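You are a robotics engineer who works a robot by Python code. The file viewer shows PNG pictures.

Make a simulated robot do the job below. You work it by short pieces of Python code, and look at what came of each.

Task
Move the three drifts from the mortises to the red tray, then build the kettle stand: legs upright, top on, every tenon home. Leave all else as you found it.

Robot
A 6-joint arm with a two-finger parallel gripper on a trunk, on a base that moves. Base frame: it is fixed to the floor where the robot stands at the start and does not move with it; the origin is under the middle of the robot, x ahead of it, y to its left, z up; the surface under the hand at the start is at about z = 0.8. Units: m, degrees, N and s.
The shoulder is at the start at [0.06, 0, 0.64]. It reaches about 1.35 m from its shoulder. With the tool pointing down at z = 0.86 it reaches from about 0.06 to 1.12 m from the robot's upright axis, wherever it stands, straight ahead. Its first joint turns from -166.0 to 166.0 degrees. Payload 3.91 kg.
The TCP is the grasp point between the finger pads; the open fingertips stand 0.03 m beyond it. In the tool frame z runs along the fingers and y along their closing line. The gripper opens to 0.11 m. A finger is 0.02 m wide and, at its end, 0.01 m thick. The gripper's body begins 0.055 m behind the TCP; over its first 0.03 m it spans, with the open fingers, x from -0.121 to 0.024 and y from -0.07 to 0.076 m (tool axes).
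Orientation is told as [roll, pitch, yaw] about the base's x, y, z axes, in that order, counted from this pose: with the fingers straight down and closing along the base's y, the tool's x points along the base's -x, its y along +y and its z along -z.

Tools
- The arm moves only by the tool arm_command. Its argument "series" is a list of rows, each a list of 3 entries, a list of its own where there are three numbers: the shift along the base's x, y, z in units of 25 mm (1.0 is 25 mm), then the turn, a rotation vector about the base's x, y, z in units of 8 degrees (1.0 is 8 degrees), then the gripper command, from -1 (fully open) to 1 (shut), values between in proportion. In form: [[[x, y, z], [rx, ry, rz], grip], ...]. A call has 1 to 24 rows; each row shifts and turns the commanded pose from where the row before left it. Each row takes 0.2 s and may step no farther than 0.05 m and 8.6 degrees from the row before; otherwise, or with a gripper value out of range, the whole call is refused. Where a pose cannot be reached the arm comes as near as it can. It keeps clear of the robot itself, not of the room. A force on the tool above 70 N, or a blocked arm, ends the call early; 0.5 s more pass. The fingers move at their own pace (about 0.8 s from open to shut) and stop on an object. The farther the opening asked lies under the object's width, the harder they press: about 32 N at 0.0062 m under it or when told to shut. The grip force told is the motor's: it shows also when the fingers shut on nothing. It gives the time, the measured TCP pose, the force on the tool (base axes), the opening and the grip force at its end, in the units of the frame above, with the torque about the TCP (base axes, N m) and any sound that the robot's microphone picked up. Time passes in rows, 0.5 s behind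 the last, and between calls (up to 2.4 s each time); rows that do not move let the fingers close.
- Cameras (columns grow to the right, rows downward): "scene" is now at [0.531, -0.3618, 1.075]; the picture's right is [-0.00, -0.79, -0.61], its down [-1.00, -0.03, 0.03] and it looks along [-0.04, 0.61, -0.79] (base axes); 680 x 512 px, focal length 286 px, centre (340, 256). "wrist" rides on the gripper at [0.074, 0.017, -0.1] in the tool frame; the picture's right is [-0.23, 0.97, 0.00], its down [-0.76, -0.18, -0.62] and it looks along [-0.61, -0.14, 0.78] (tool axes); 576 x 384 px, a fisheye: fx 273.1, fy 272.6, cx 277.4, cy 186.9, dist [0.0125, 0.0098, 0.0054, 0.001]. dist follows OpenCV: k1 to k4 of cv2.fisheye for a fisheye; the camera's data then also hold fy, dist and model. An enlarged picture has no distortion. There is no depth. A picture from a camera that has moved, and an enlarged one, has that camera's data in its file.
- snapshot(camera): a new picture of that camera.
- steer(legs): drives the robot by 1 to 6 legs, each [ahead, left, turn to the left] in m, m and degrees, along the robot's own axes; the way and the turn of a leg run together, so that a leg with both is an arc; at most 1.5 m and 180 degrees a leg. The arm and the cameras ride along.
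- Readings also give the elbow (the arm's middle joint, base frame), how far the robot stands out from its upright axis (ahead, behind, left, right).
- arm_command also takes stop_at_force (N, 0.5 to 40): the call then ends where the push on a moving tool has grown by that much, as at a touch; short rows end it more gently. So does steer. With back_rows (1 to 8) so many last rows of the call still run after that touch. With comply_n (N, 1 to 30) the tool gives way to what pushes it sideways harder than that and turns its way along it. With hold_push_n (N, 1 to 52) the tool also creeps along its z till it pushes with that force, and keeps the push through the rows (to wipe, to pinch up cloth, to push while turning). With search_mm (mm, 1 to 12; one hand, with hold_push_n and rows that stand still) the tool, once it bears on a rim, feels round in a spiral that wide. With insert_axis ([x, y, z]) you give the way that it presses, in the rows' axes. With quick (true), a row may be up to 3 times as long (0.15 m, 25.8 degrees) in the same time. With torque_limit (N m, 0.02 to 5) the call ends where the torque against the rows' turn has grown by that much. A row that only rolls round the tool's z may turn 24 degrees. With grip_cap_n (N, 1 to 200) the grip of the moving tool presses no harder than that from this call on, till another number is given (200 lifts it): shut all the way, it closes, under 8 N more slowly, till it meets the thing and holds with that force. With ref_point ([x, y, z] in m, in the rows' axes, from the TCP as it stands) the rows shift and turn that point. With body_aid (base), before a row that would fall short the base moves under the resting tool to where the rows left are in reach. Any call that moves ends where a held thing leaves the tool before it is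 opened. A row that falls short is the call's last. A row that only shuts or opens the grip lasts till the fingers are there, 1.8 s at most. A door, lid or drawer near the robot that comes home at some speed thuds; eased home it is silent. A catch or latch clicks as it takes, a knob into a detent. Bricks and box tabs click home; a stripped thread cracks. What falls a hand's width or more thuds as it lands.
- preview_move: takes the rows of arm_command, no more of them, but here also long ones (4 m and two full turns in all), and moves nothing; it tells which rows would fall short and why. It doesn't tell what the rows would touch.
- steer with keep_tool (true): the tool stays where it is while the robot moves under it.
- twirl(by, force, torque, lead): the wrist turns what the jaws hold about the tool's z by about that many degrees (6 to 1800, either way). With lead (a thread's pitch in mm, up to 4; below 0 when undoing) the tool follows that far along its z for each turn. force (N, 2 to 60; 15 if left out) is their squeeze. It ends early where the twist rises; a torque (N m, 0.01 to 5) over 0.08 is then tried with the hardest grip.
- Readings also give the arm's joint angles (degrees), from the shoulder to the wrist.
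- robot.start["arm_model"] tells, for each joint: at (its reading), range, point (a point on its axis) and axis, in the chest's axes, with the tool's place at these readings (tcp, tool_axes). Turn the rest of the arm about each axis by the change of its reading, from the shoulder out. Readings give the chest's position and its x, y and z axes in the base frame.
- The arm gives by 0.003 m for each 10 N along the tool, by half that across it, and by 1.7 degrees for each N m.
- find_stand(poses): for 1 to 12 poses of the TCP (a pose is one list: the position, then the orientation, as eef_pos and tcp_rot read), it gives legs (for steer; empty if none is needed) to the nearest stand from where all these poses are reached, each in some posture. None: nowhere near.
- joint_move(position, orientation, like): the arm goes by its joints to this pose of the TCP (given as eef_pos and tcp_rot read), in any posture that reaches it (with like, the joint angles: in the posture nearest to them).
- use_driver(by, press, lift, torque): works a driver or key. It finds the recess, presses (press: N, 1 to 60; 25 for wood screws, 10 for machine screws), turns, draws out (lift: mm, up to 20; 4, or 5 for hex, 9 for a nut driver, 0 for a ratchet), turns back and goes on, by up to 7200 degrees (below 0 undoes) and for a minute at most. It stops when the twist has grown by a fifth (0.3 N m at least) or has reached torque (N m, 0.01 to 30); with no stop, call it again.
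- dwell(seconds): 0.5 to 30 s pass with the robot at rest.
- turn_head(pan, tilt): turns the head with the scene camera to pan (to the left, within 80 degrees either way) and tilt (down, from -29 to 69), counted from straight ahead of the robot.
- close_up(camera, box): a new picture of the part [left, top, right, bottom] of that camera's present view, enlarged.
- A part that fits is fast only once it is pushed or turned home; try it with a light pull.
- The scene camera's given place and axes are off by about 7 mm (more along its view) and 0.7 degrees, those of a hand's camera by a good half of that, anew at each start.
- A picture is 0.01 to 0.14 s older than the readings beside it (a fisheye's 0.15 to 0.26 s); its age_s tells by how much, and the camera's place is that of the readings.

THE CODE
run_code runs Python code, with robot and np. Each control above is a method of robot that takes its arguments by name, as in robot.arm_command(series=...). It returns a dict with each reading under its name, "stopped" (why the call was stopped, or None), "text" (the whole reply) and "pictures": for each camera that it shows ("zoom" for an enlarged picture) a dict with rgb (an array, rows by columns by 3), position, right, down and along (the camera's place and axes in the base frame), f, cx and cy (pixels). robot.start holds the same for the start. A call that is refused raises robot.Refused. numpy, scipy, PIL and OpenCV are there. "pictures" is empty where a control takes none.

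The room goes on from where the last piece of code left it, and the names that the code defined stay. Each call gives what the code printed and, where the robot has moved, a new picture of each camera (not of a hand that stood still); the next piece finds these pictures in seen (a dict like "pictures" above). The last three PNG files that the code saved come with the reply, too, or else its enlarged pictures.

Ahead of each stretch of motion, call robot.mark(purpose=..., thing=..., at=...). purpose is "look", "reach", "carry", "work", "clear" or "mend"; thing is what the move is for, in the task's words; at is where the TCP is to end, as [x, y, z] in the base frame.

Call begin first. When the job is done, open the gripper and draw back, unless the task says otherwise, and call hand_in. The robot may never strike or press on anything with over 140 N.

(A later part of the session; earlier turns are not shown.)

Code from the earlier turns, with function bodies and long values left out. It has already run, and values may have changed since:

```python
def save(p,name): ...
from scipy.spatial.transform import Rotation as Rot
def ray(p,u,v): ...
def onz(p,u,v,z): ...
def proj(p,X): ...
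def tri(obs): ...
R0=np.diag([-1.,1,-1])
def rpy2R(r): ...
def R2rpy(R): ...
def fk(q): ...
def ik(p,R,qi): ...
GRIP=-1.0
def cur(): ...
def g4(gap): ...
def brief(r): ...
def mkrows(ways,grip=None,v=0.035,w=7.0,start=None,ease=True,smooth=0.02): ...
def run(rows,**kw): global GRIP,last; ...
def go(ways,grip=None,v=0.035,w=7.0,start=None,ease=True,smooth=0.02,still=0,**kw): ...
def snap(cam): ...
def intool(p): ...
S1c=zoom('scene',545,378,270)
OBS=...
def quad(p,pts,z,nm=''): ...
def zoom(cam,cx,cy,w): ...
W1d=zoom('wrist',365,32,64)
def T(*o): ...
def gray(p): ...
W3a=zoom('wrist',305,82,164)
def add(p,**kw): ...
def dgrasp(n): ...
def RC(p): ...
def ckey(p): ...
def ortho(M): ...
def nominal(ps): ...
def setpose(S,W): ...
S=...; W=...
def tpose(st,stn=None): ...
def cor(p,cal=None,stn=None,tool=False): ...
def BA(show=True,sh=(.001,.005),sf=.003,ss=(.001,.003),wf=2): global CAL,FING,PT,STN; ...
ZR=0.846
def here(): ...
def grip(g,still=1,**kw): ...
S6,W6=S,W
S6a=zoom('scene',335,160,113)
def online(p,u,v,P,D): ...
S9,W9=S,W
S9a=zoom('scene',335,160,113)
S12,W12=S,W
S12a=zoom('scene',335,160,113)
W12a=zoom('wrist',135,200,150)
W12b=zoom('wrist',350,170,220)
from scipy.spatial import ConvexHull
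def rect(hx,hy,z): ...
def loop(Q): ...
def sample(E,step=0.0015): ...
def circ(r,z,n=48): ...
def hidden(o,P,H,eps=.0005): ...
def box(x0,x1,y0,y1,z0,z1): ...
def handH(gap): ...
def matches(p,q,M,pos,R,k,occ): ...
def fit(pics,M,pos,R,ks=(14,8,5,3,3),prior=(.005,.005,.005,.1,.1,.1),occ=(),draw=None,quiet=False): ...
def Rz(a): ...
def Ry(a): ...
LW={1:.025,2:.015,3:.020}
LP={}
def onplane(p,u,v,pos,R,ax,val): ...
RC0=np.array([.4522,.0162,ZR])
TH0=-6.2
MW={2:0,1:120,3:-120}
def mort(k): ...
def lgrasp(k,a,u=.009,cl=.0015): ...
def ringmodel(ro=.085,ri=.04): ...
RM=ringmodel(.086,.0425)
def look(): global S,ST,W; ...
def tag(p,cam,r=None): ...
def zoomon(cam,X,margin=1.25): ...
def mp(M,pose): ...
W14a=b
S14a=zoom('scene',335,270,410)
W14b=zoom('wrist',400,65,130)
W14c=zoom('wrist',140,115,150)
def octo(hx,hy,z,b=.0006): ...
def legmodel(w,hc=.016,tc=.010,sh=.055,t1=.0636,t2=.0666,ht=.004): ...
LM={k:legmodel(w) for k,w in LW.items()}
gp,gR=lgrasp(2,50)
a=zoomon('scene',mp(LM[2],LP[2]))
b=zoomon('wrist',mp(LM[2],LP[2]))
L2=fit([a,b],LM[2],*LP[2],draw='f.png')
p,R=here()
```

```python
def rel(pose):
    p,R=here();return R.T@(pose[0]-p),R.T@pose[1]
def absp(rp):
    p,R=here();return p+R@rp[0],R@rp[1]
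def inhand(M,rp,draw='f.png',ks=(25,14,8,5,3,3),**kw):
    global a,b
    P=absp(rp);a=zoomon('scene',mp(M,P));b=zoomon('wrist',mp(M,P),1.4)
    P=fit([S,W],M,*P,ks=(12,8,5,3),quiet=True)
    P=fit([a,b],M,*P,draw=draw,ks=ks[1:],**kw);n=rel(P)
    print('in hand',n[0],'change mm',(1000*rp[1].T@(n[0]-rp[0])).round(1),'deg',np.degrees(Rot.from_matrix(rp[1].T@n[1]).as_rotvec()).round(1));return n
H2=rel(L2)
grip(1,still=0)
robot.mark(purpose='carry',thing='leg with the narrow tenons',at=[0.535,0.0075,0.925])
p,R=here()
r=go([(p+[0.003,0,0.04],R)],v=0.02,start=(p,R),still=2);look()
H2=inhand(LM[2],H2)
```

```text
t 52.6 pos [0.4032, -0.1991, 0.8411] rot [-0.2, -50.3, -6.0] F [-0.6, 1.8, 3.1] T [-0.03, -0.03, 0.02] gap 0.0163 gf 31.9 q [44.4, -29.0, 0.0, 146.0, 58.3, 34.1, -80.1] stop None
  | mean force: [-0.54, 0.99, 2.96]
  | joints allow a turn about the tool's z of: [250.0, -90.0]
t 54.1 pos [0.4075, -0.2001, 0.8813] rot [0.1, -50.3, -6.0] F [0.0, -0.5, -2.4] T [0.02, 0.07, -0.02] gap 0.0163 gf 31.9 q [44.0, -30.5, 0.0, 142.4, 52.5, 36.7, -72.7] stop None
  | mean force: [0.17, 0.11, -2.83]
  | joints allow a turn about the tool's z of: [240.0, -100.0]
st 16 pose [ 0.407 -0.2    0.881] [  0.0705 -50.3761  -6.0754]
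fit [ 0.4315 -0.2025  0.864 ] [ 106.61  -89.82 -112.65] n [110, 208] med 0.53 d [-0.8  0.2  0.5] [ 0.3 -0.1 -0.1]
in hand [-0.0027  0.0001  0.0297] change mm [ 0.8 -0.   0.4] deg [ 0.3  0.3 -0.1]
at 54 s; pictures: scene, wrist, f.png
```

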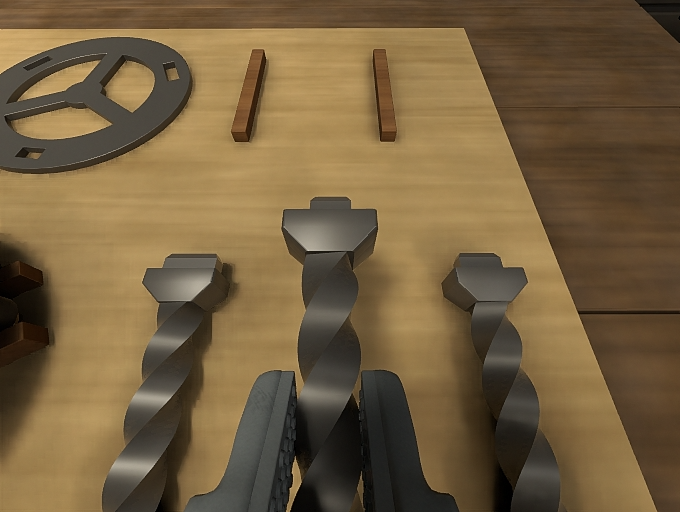

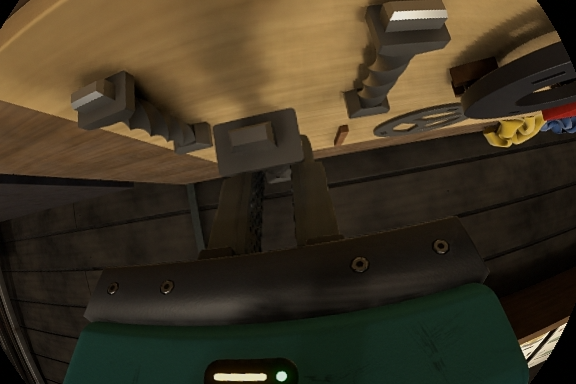

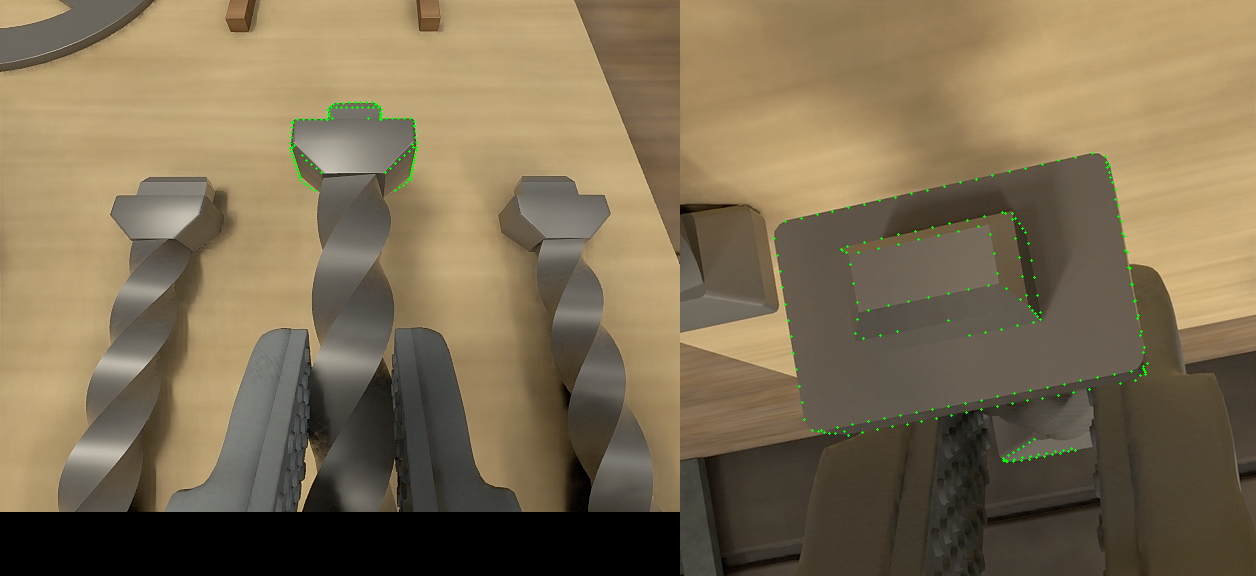

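```python
RP=(RC0.copy(),Rz(TH0))
def place(k,H,dz,RPx=None):
    c,Rr=RPx or RP;th=np.degrees(np.arctan2(Rr[1,0],Rr[0,0]))+MW[k]
    m=c+Rr@Rz(MW[k])@[.065,0,0];Rt=Rz(th)@H[1].T
    return m+[0,0,.055+dz]-Rt@H[0],Rt
def hovercheck(k,H,occ=()):
    global c1,c2,c3
    H=inhand(LM[k],H)
    m,_=mort(k)
    c1=zoomon('scene',m+np.r_[rect(.02,.02,0),rect(.02,.02,.02)],1.1);c2=zoomon('wrist',mp(RM,RP),1.05)
    o=[(LM[k],)+absp(H)]+list(occ)
    Rn=fit([S,W],RM,*RP,occ=o,ks=(8,5,3),quiet=True)
    Rn=fit([c1,S,c2],RM,*Rn,occ=o,ks=(8,5,3,3),draw='g.png')
    report(k,H,Rn)
    return H,Rn
def report(k,H,Rn):
    lp,lR=absp(H);Rm=Rn[1]@Rz(MW[k]);m=Rn[0]+Rm@[.065,0,0]
    print('tip in mortise frame mm',(1000*Rm.T@(lp+lR@[0,0,-.0666]-m)).round(1),'shoulder',(1000*Rm.T@(lp+lR@[0,0,-.055]-m)).round(1),'rot',np.degrees(Rot.from_matrix(Rm.T@lR).as_rotvec()).round(1))
hp,hR=place(2,H2,.018)
robot.mark(purpose='carry',thing='leg with the narrow tenons',at=place(2,H2,0)[0].tolist())
rows=mkrows([([0.45,-0.16,0.945],[0,-22,-6.2]),(hp+[-.005,-.015,.014],Rz(-6.2)@Ry(37)@R0),(hp,hR)],start=here(),v=.03,w=6.5,smooth=.015)
print(robot.preview_move(series=rows)['text'])
r=run(rows+[[[0,0,0],[0,0,0],1]]*2);look()
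H2,Rn=hovercheck(2,H2)
```

```text
every row is in reach
t 58.0 pos [0.533, 0.0067, 0.9424] rot [-0.4, 39.5, -6.6] F [0.6, -0.3, -2.3] T [0.01, -0.07, 0.0] gap 0.0163 gf 31.8 q [0.7, 1.9, 0.0, 106.4, 3.5, 110.8, 5.8] stop None
  | mean force: [-0.04, 0.39, -2.93]
  | joints allow a turn about the tool's z of: [130.0, -150.0]
st 17 pose [0.5334 0.0066 0.9425] [-0.4604 39.3567 -6.6173]
fit [0.5167 0.0084 0.9176] [-0.27 -0.34 -6.53] n [110, 226] med 0.52 d [0.3 0.1 0.4] [-0.1  0.1 -0.2]
in hand [-0.0028  0.0001  0.0299] change mm [-0.   0.  -0.2] deg [ 0.1 -0.  -0.1]
fit [0.4509 0.0182 0.8444] [ 1.3  -0.52 -7.48] n [53, 265, 289] med 0.67 d [-0.4  0.7 -1. ] [ 1.2 -0.7 -0.7]
tip in mortise frame mm [ 1.9 -1.3  6. ] shoulder [ 2.  -1.  17.6] rot [-1.6  0.2  1. ]
at 58 s; pictures: scene, wrist, f.png, g.png
```

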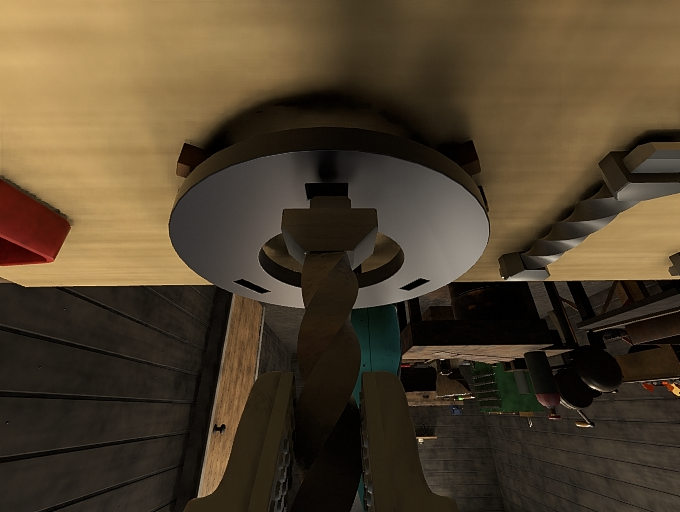

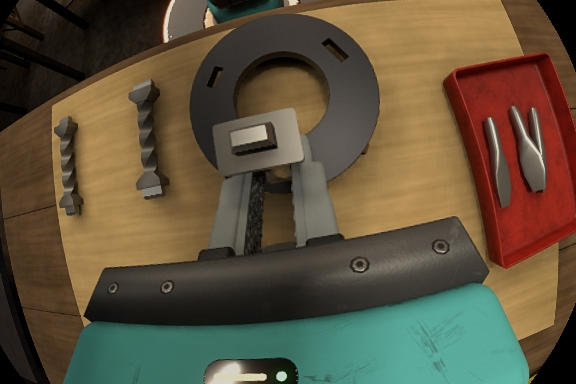

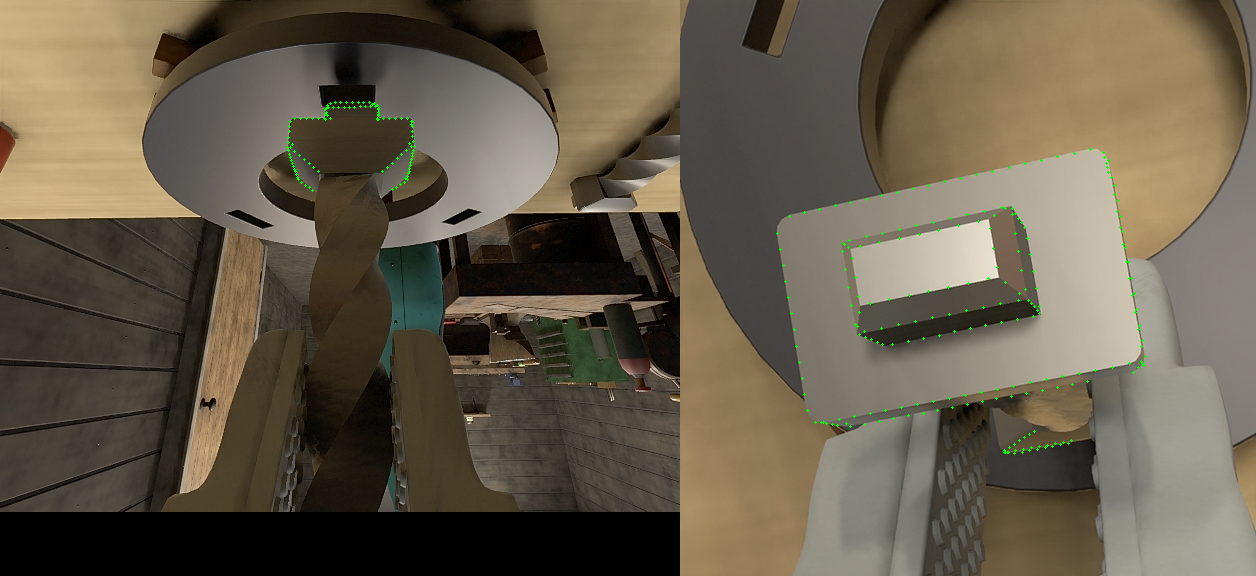

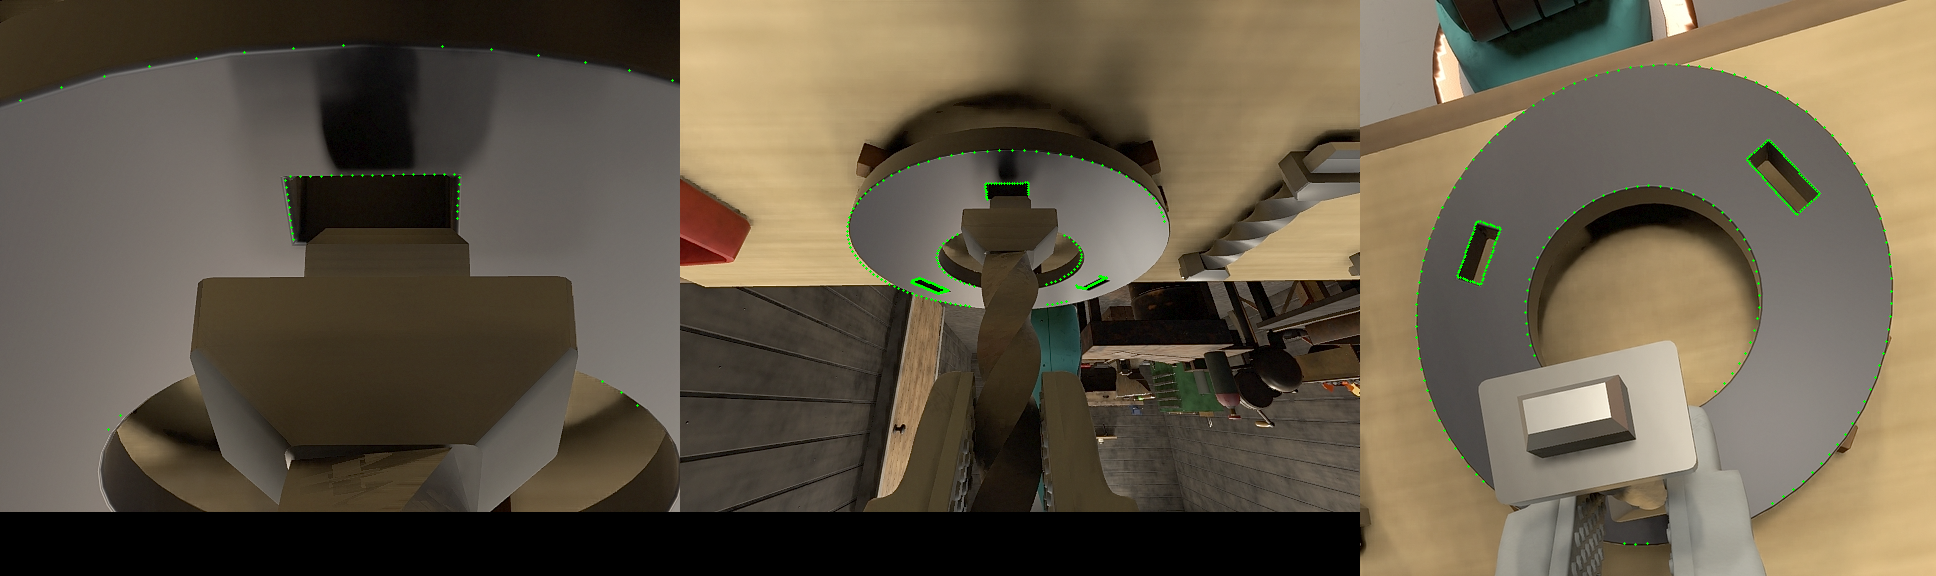

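```python
S17,W17,S17c,W17c=S,W,c1,c2
for ro,ri in ((.086,.0425),(.086,.042),(.0858,.0418)):
    M=ringmodel(ro,ri);print(ro,ri)
    fit([S6,W6,S6a],M,*RP,ks=(6,4,3,2));fit([S12,W12b,S12a],M,*RP,ks=(6,4,3,2));fit([S9,W9,S9a],M,*RP,ks=(6,4,3,2))
    fit([S,c2],M,*RP,ks=(12,8,6,4,3,2),occ=[(LM[2],)+absp(H2)])
quad(c2,[(459,194),(438,215),(386,160),(409,140)],ZR,'B');quad(c2,[(141,228),(121,284),(97,278),(118,221)],ZR,'C')
print([onz(cor(c1),u,v,ZR) for u,v in [(283,177),(462,174),(291,244)]])
d=zoomon('wrist',np.r_[mp(LM[1],LP[1]),mp(LM[3],LP[3])],1.1);e=zoomon('scene',mp(LM[1],LP[1]))
fit([d,e],LM[1],*LP[1],draw='f.png');fit([d],LM[3],*LP[3])
print(proj(cor(d),[PT[n] for n in ('l1f+','l1f-','l1c+','l1c-','l3f+','l3f-')]))
```

```text
0.086 0.0425
fit [0.4512 0.0163 0.8451] [-0.02  0.44 -6.21] n [339, 268, 52] med 0.53 d [-1.   0.1 -0.9] [ 0.   0.4 -0. ]
fit [0.452  0.017  0.8456] [ 0.45 -0.48 -6.34] n [175, 136, 70] med 0.48 d [-0.2  0.8 -0.4] [ 0.4 -0.5 -0.1]
fit [0.4519 0.016  0.8464] [-0.45 -0.06 -5.86] n [214, 126, 80] med 0.51 d [-0.3 -0.2  0.4] [-0.4 -0.   0.3]
fit [0.4511 0.0184 0.8445] [ 1.02 -0.41 -7.2 ] n [219, 289] med 0.62 d [-1.1  2.2 -1.5] [ 1.  -0.5 -1. ]
0.086 0.042
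fit [0.4513 0.0164 0.8451] [-0.05  0.42 -6.3 ] n [340, 267, 47] med 0.55 d [-0.9  0.2 -0.9] [-0.   0.4 -0.1]
fit [0.452  0.017  0.8457] [ 0.48 -0.51 -6.35] n [175, 136, 70] med 0.48 d [-0.2  0.8 -0.3] [ 0.4 -0.6 -0.2]
fit [0.4519 0.0161 0.8464] [-0.56 -0.03 -5.82] n [214, 127, 81] med 0.5 d [-0.3 -0.1  0.4] [-0.6  0.   0.4]
fit [0.4509 0.0184 0.8444] [ 1.06 -0.4  -7.27] n [219, 282] med 0.59 d [-1.3  2.2 -1.6] [ 1.  -0.5 -1.1]
0.0858 0.0418
fit [0.4519 0.0164 0.8456] [-0.04  0.22 -6.44] n [339, 262, 54] med 0.52 d [-0.3  0.2 -0.4] [-0.   0.2 -0.2]
fit [0.4521 0.017  0.8458] [ 0.61 -0.39 -6.33] n [174, 137, 67] med 0.47 d [-0.1  0.8 -0.2] [ 0.6 -0.5 -0.1]
fit [0.4518 0.0161 0.8464] [-0.6   0.01 -5.85] n [214, 126, 78] med 0.5 d [-0.4 -0.1  0.4] [-0.6  0.1  0.4]
fit [0.4511 0.0184 0.8446] [ 0.91 -0.23 -7.2 ] n [230, 285] med 0.57 d [-1.1  2.2 -1.4] [ 0.9 -0.3 -1. ]
B c [0.4266 0.0782 0.846 ] sides [np.float64(9.7), np.float64(27.0), np.float64(10.0), np.float64(26.1)]
C c [ 0.4135 -0.0323  0.846 ] sides [np.float64(21.6), np.float64(9.8), np.float64(22.2), np.float64(9.4)]
[array([0.5221, 0.0175, 0.846 ]), array([0.5204, 0.0004, 0.846 ]), array([0.5122, 0.0189, 0.846 ])]
fit [ 0.4344 -0.1335  0.8236] [-39.48 -89.77  32.55] n [209, 248] med 0.59 d [-1.5 -0.6 -0.2] [-0.1  0.2 -0.6]
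fit [ 0.4186 -0.2691  0.8224] [ 49.36 -89.18 -56.01] n [315] med 0.5 d [-2.   3.5 -1.4] [ 0.7  0.5 -0.5]
[[509.563  434.6129]
 [457.2058 444.9775]
 [463.532  157.9998]
 [398.6856 175.1202]
 [228.5165 488.9798]
 [191.6654 496.4369]]
at 58 s; pictures: f.png
```

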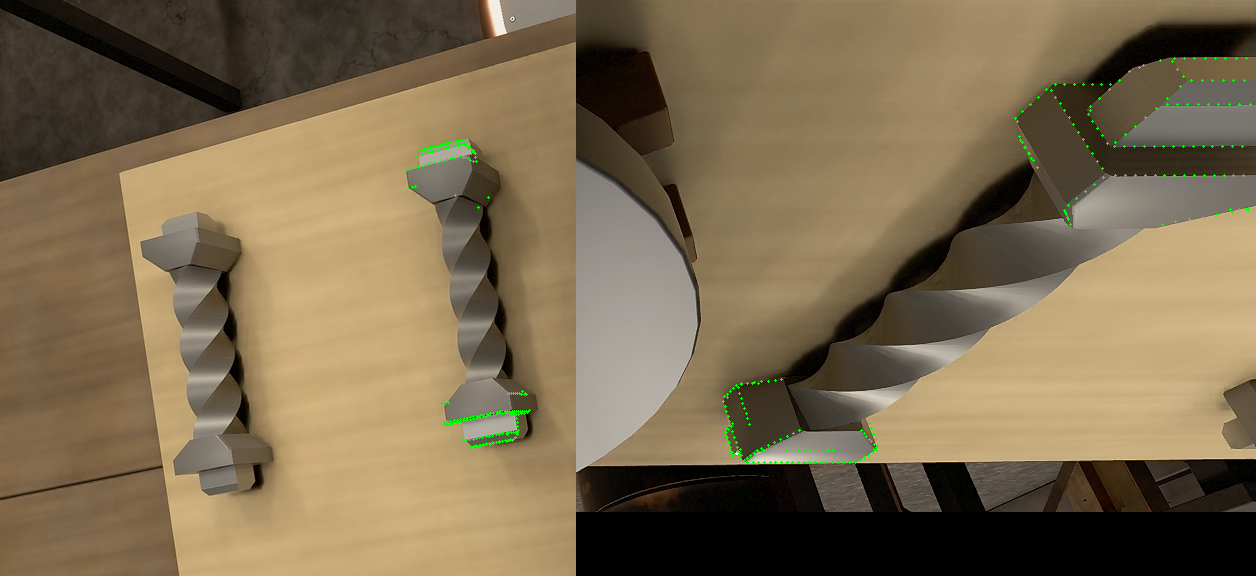

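```python
RM=ringmodel(.0858,.0419)
def place(k,H,dz,RPx=None):
    c,Rr=RPx or RP;Rm=Rr@Rz(MW[k]);Rt=Rm@H[1].T
    return c+Rm@[.065,0,.055+dz]-Rt@H[0],Rt
Rn=fit([c1,S,c2],RM,*Rn,ks=(8,5,3,3),occ=[(LM[2],)+absp(H2)]);report(2,H2,Rn)
p1,R1=place(2,H2,.0145,Rn);p2,R2=place(2,H2,-.003,Rn);print(p1,R2rpy(R1),p2)
robot.mark(purpose='carry',thing='leg with the narrow tenons',at=place(2,H2,0,Rn)[0].tolist())
rows=mkrows([(p1,R1)],start=here(),v=.005,ease=False)+mkrows([(p2,R2)],start=(p1,R1),v=.003,ease=False)
r=run(rows,stop_at_force=10);look()
H2,Rn=hovercheck(2,H2)
```

```text
fit [0.451  0.0182 0.8446] [ 1.19 -0.35 -7.5 ] n [59, 264, 284] med 0.63 d [0.1 0.  0.2] [-0.1  0.2 -0. ]
tip in mortise frame mm [ 1.8 -1.3  6. ] shoulder [ 1.8 -1.  17.6] rot [-1.5  0.   1. ]
[0.5314 0.0056 0.9394] [ 1.4255 39.3339 -6.3835] [0.5316 0.006  0.9219]
t 60.2 pos [0.5339, 0.0061, 0.9269] rot [1.5, 39.4, -6.3] F [1.7, -0.9, -3.0] T [-0.11, -0.1, 0.06] gap 0.0163 gf 32.1 q [1.3, 2.1, 0.0, 107.8, 4.9, 109.1, 5.5] stop stopped in row 7: the force on the tool changed by as much as was asked; the commanded pose now lies on the row's line, as far along as the tool got
  | joints allow a turn about the tool's z of: [140.0, -150.0]
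  | stopped in row 7: the force on the tool changed by as much as was asked; the commanded pose now lies on the row's line, as far along as the tool got
st 18 pose [0.533  0.006  0.9266] [ 1.4639 39.4607 -6.3289]
fit [0.5164 0.0086 0.9018] [ 1.01 -0.48 -7.32] n [83, 228] med 0.53 d [0.9 0.  0.9] [-0.2 -0.4 -0.1]
in hand [-0.0028  0.0001  0.0299] change mm [ 0.1 -0.  -0. ] deg [-0.2 -0.3  0.2]
fit [0.4523 0.0162 0.8459] [ 0.02 -0.19 -6.08] n [35, 295, 295] med 0.49 d [ 0.3 -0.1  0.2] [ 0.1 -0.2 -0.1]
tip in mortise frame mm [  0.1   0.5 -10.9] shoulder [0.  0.3 0.7] rot [ 1.  -0.3 -1.2]
at 60 s; pictures: scene, wrist, f.png, g.png
```

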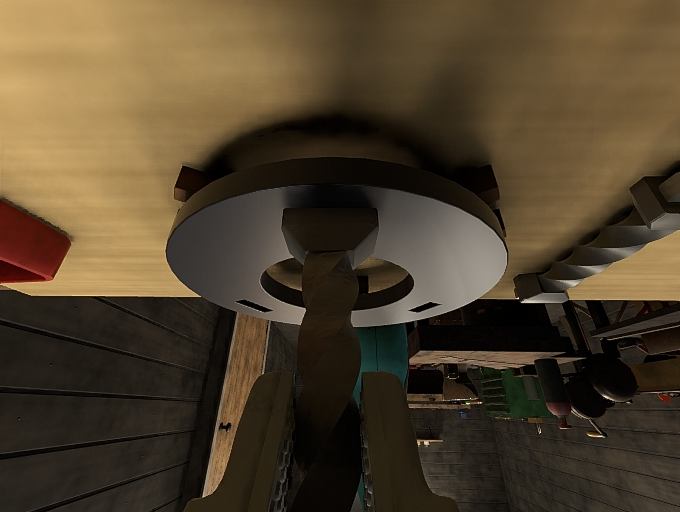

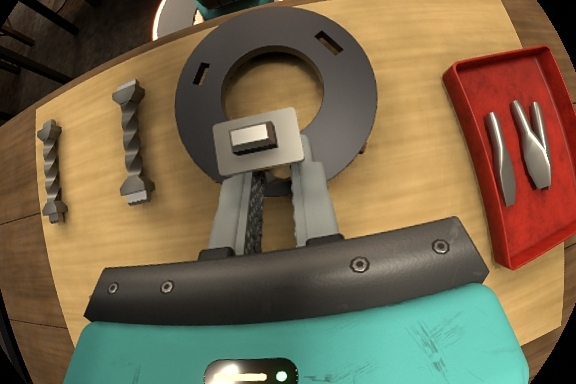

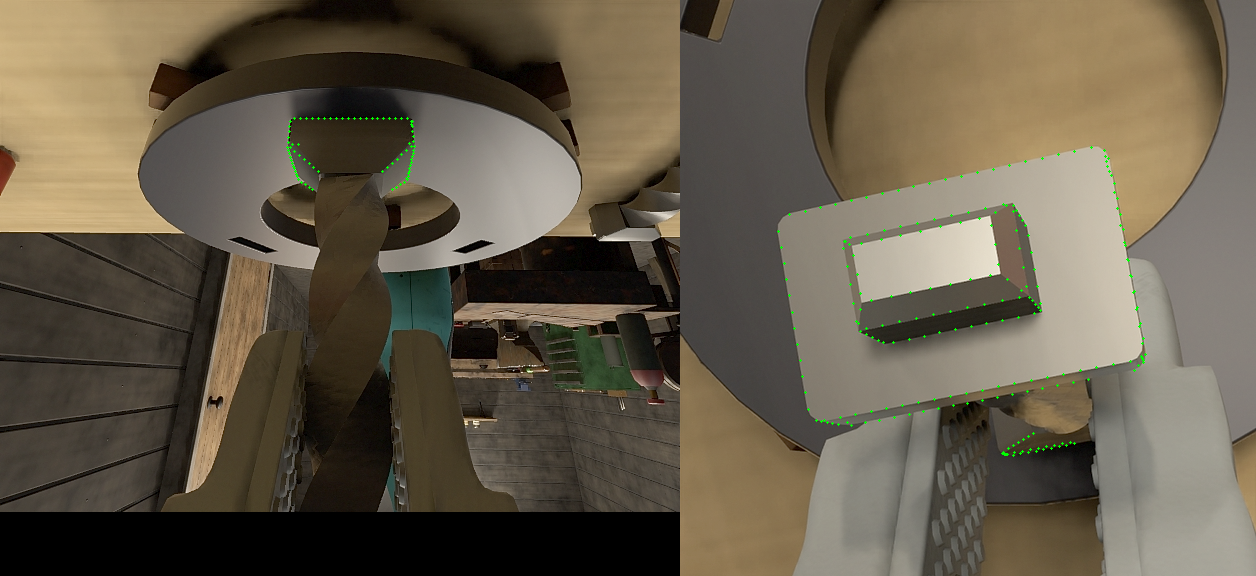

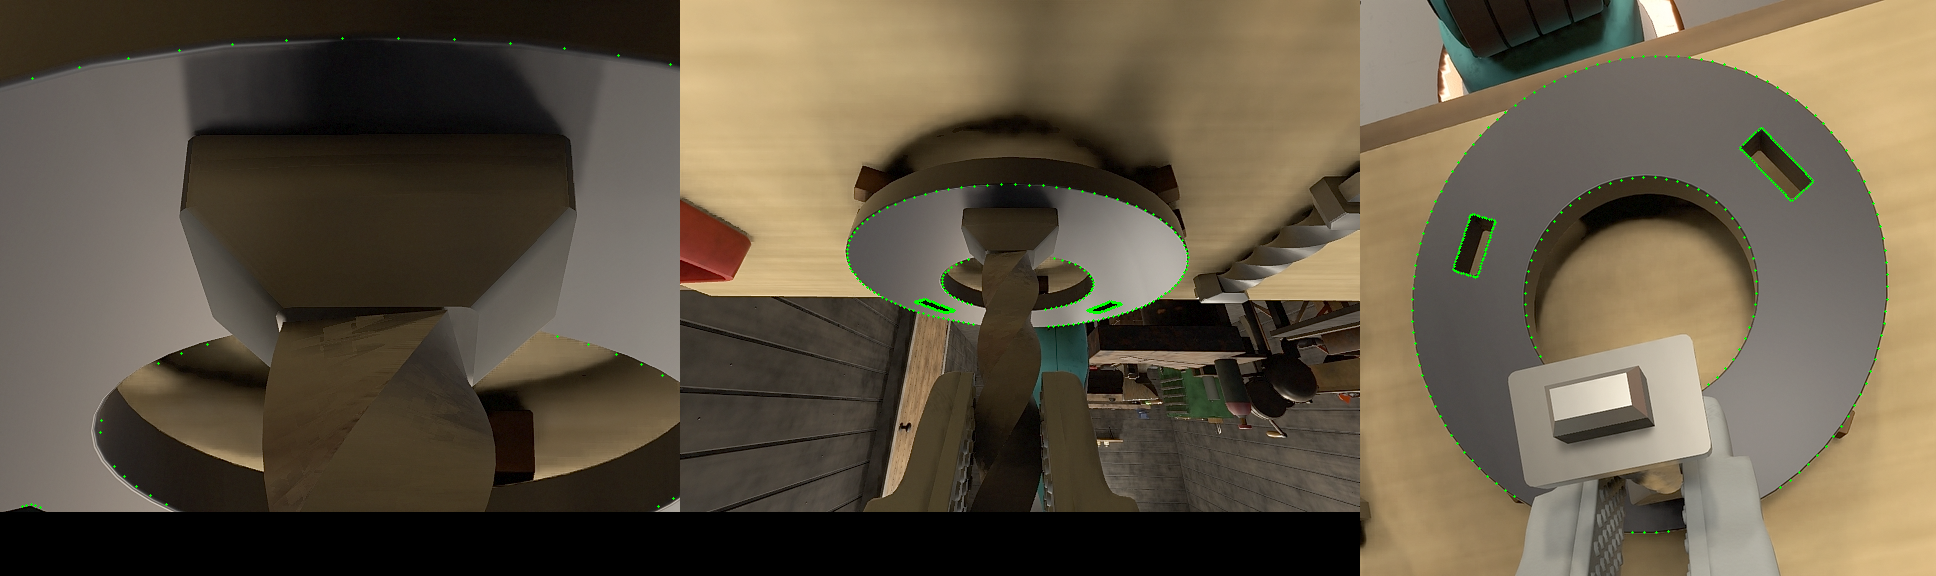

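```python
def press(k,H,Rn,F=16):
    p2,R2=place(k,H,0,Rn);f=np.array([0,0,-F]);z=R2[:,2]
    p2=p2+0.00015*f+0.00015*z*(z@f)
    rows=mkrows([(p2,R2)],start=here(),v=.002,ease=False)
    return run(rows+[[[0,0,0],[0,0,0],1]]*2)
robot.mark(purpose='work',thing='leg with the narrow tenons',at=place(2,H2,0,Rn)[0].tolist())
r=press(2,H2,Rn);look()
H2,Rn=hovercheck(2,H2)
```

```text
t 61.4 pos [0.5325, 0.0077, 0.9267] rot [0.2, 39.9, -5.9] F [2.2, -3.4, 8.7] T [-0.14, -0.01, 0.0] gap 0.0163 gf 31.6 q [0.6, 2.4, 0.0, 107.6, 3.8, 109.5, 5.3] stop None
  | mean force: [3.47, -1.94, 8.11]
  | joints allow a turn about the tool's z of: [140.0, -150.0]
st 19 pose [0.5336 0.0079 0.9267] [ 0.1973 39.8314 -5.9372]
fit [0.5167 0.0098 0.902 ] [ 0.01 -0.11 -6.08] n [81, 227] med 0.51 d [0.8 0.  0.9] [-0.2 -0.4 -0.2]
in hand [-0.0028  0.      0.0299] change mm [-0. -0.  0.] deg [-0.  0.  0.]
fit [0.4519 0.0162 0.8463] [-0.06 -0.09 -6.11] n [32, 293, 294] med 0.5 d [ 0.2 -0.1  0.2] [ 0.  -0.1 -0.1]
tip in mortise frame mm [  0.2   0.5 -11. ] shoulder [0.2 0.5 0.6] rot [ 0.1 -0.   0. ]
at 61 s; pictures: scene, wrist, f.png, g.png
```

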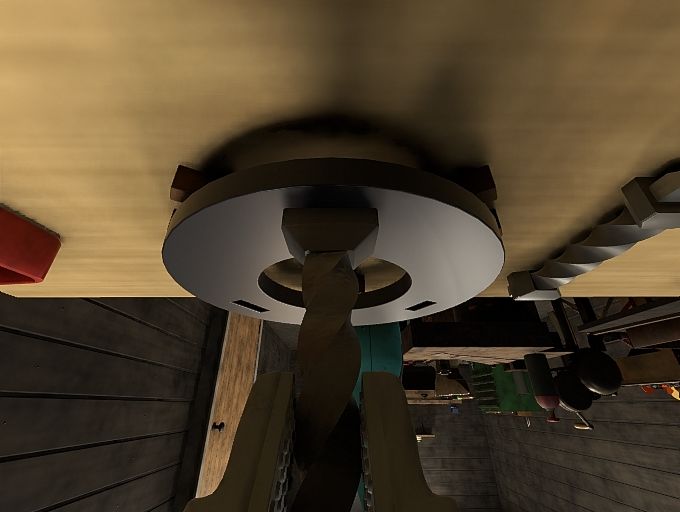

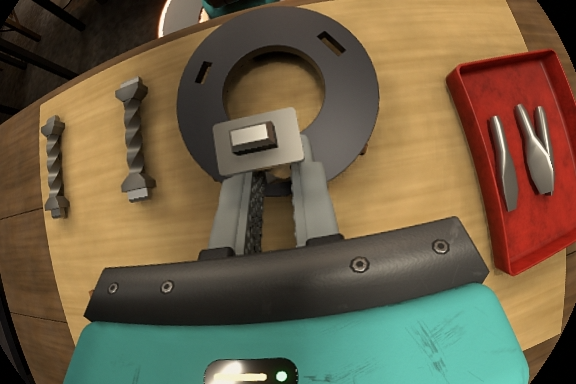

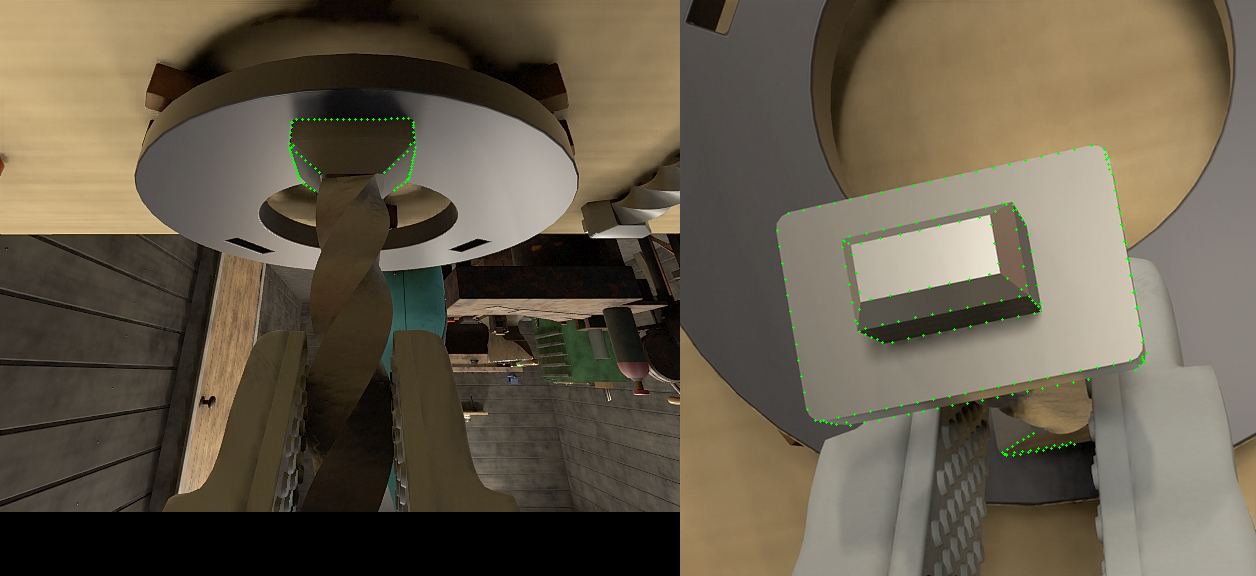

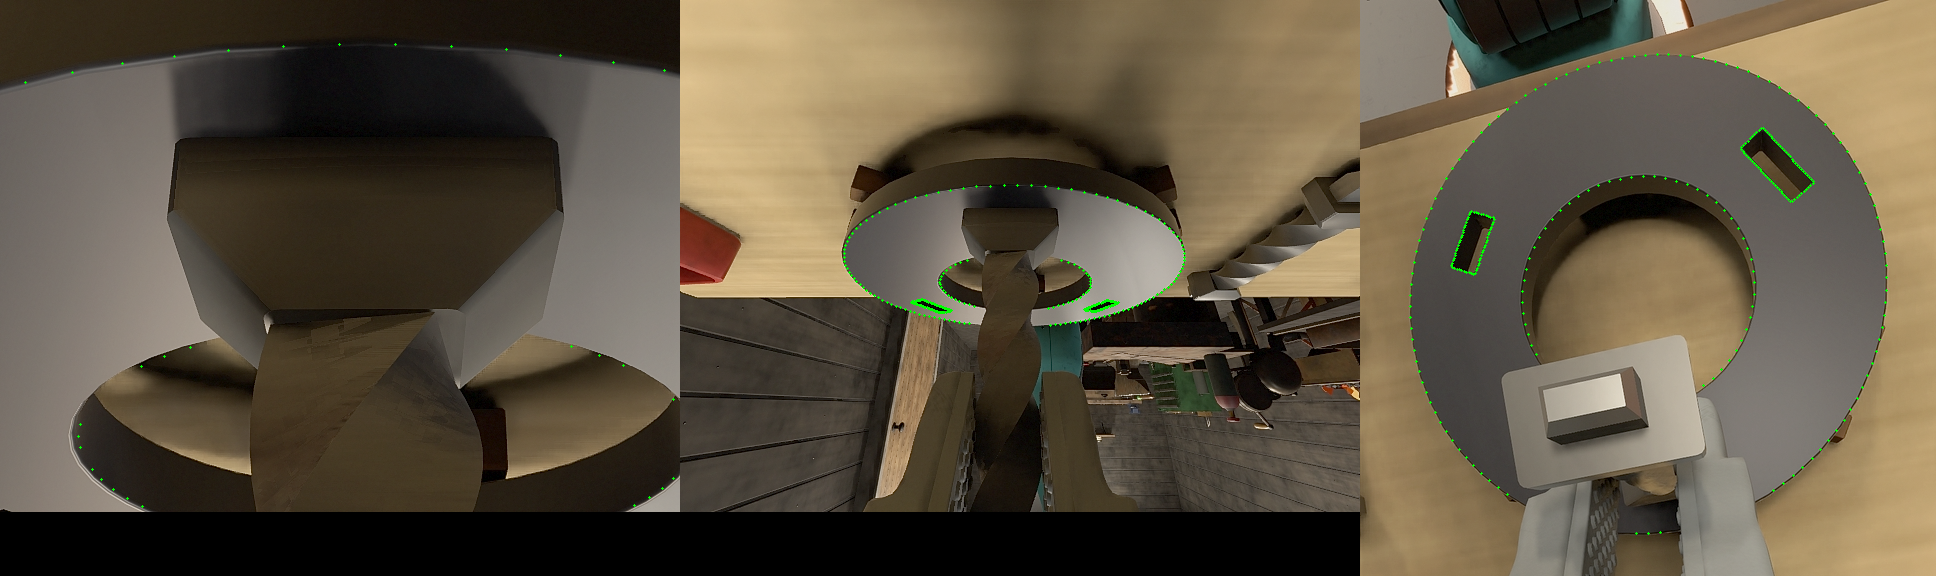

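```python
def step(d,n=1,g=None): return [[(np.array(d)/n/0.025).tolist(),[0,0,0],GRIP if g is None else g]]*n
robot.mark(purpose='work',thing='leg with the narrow tenons',at=place(2,H2,0,Rn)[0].tolist())
r=run(step([-.0009,-.0002,-.0056],3)+step([0,0,0],2));look()
H2,Rn=hovercheck(2,H2)
```

```text
t 62.5 pos [0.5335, 0.007, 0.9246] rot [0.3, 40.7, -5.7] F [3.5, -0.5, 28.4] T [-0.03, 0.43, 0.0] gap 0.0164 gf 31.8 q [0.7, 2.8, 0.0, 107.5, 3.9, 110.0, 5.2] stop None
  | mean force: [3.87, -0.19, 27.69]
  | joints allow a turn about the tool's z of: [140.0, -150.0]
st 20 pose [0.5341 0.0073 0.9248] [ 0.2819 40.6464 -5.7371]
fit [0.517  0.0092 0.9007] [ 0.03  0.22 -6.03] n [80, 226] med 0.5 d [0.6 0.1 0.5] [-0.1 -0.2 -0.2]
in hand [-0.0026  0.0001  0.0295] change mm [0.1 0.  0.4] deg [-0.  -0.5 -0.1]
fit [0.4522 0.0157 0.8455] [-0.01  0.01 -6.07] n [41, 292, 293] med 0.5 d [0.2 0.  0.3] [ 0.1 -0.1 -0.1]
tip in mortise frame mm [ -0.1   0.5 -11.3] shoulder [-0.1  0.5  0.3] rot [0.  0.2 0. ]
at 63 s; pictures: scene, wrist, f.png, g.png
```

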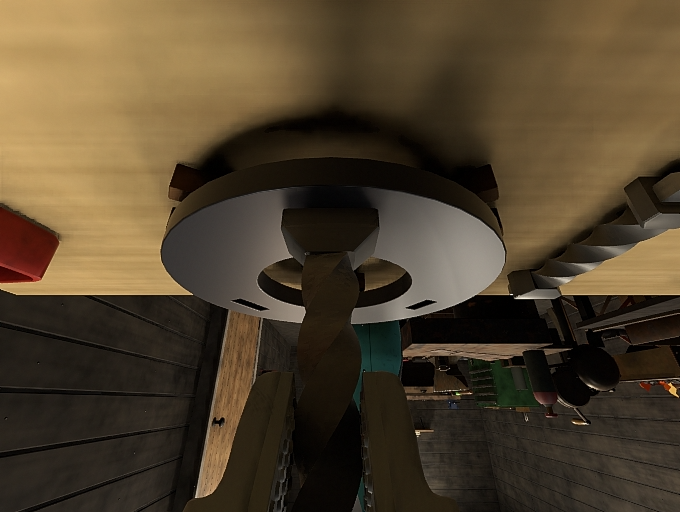

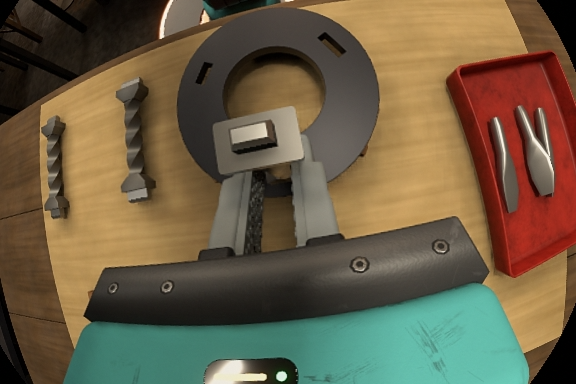

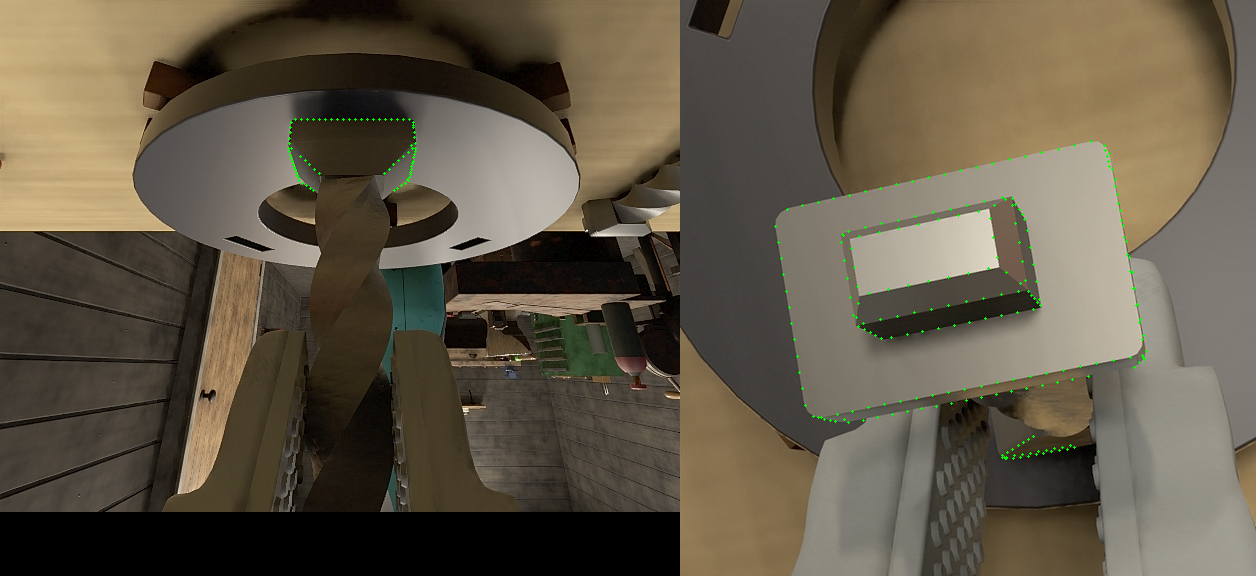

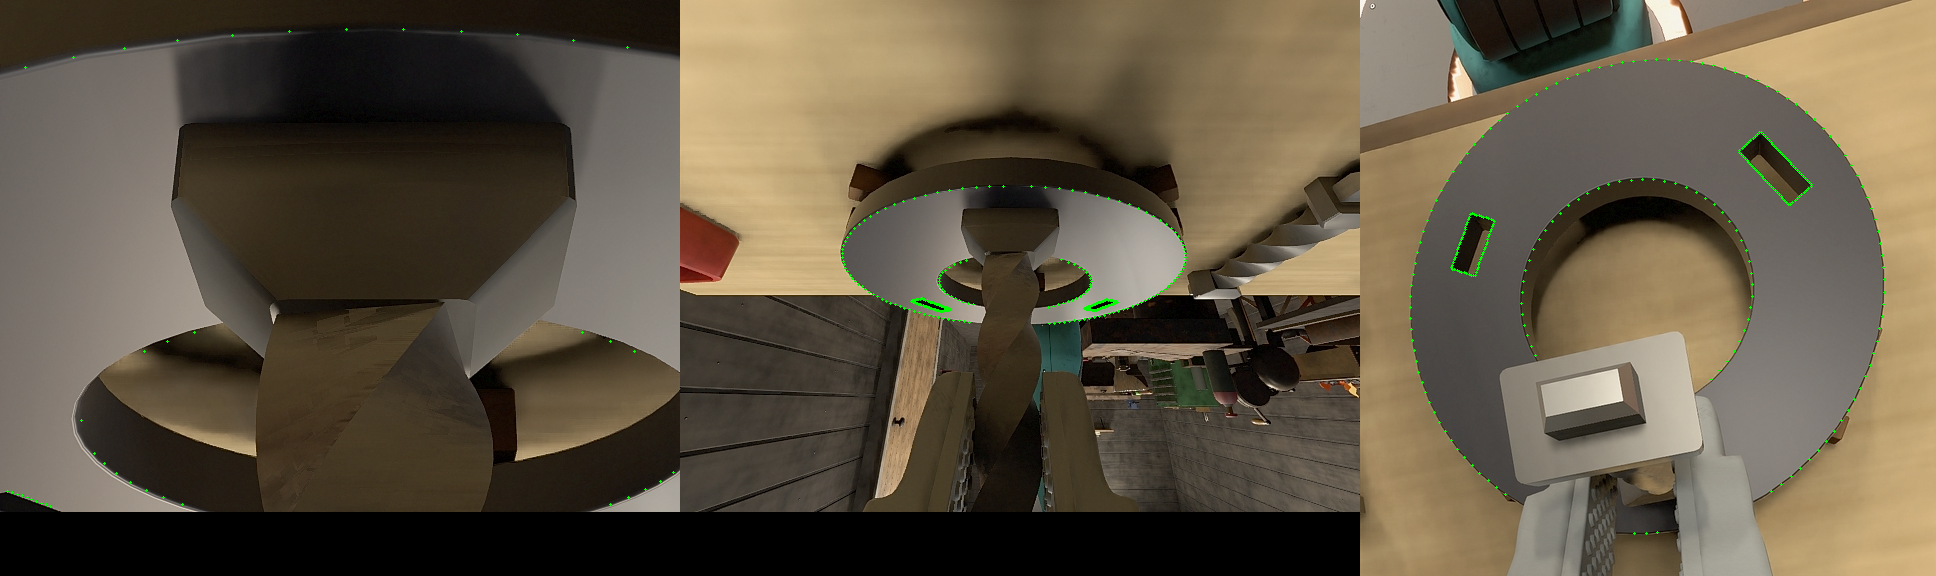

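```python
r=run(step([.0028,0,.0112],4)+step([0,0,0],2));look()
H2,Rn=hovercheck(2,H2)
import os
for f in ('f.png',): os.remove(f)
```

```text
t 63.8 pos [0.5347, 0.0064, 0.9259] rot [0.5, 40.1, -5.7] F [-0.8, -0.6, -2.1] T [0.01, 0.01, -0.01] gap 0.0166 gf 31.9 q [0.8, 2.5, 0.0, 107.6, 3.9, 109.7, 5.0] stop None
  | mean force: [-0.66, -0.06, -2.21]
  | joints allow a turn about the tool's z of: [140.0, -150.0]
st 21 pose [0.5341 0.0072 0.926 ] [ 0.4836 40.0946 -5.6879]
fit [0.5174 0.0091 0.9021] [ 0.19 -0.58 -6.07] n [83, 227] med 0.56 d [0.7 0.  0.8] [-0.2 -0.3 -0.1]
in hand [-0.0026  0.      0.0292] change mm [ 0.1 -0.   0.2] deg [ 0.  -0.3  0. ]
fit [0.452  0.0162 0.8454] [-0.05  0.14 -6.13] n [34, 292, 294] med 0.52 d [ 0.1 -0.2  0.3] [ 0.1 -0.1 -0.2]
tip in mortise frame mm [ 1.4  0.1 -9.8] shoulder [1.3 0.1 1.8] rot [ 0.2 -0.7  0.1]
at 64 s; pictures: scene, wrist, g.png
```

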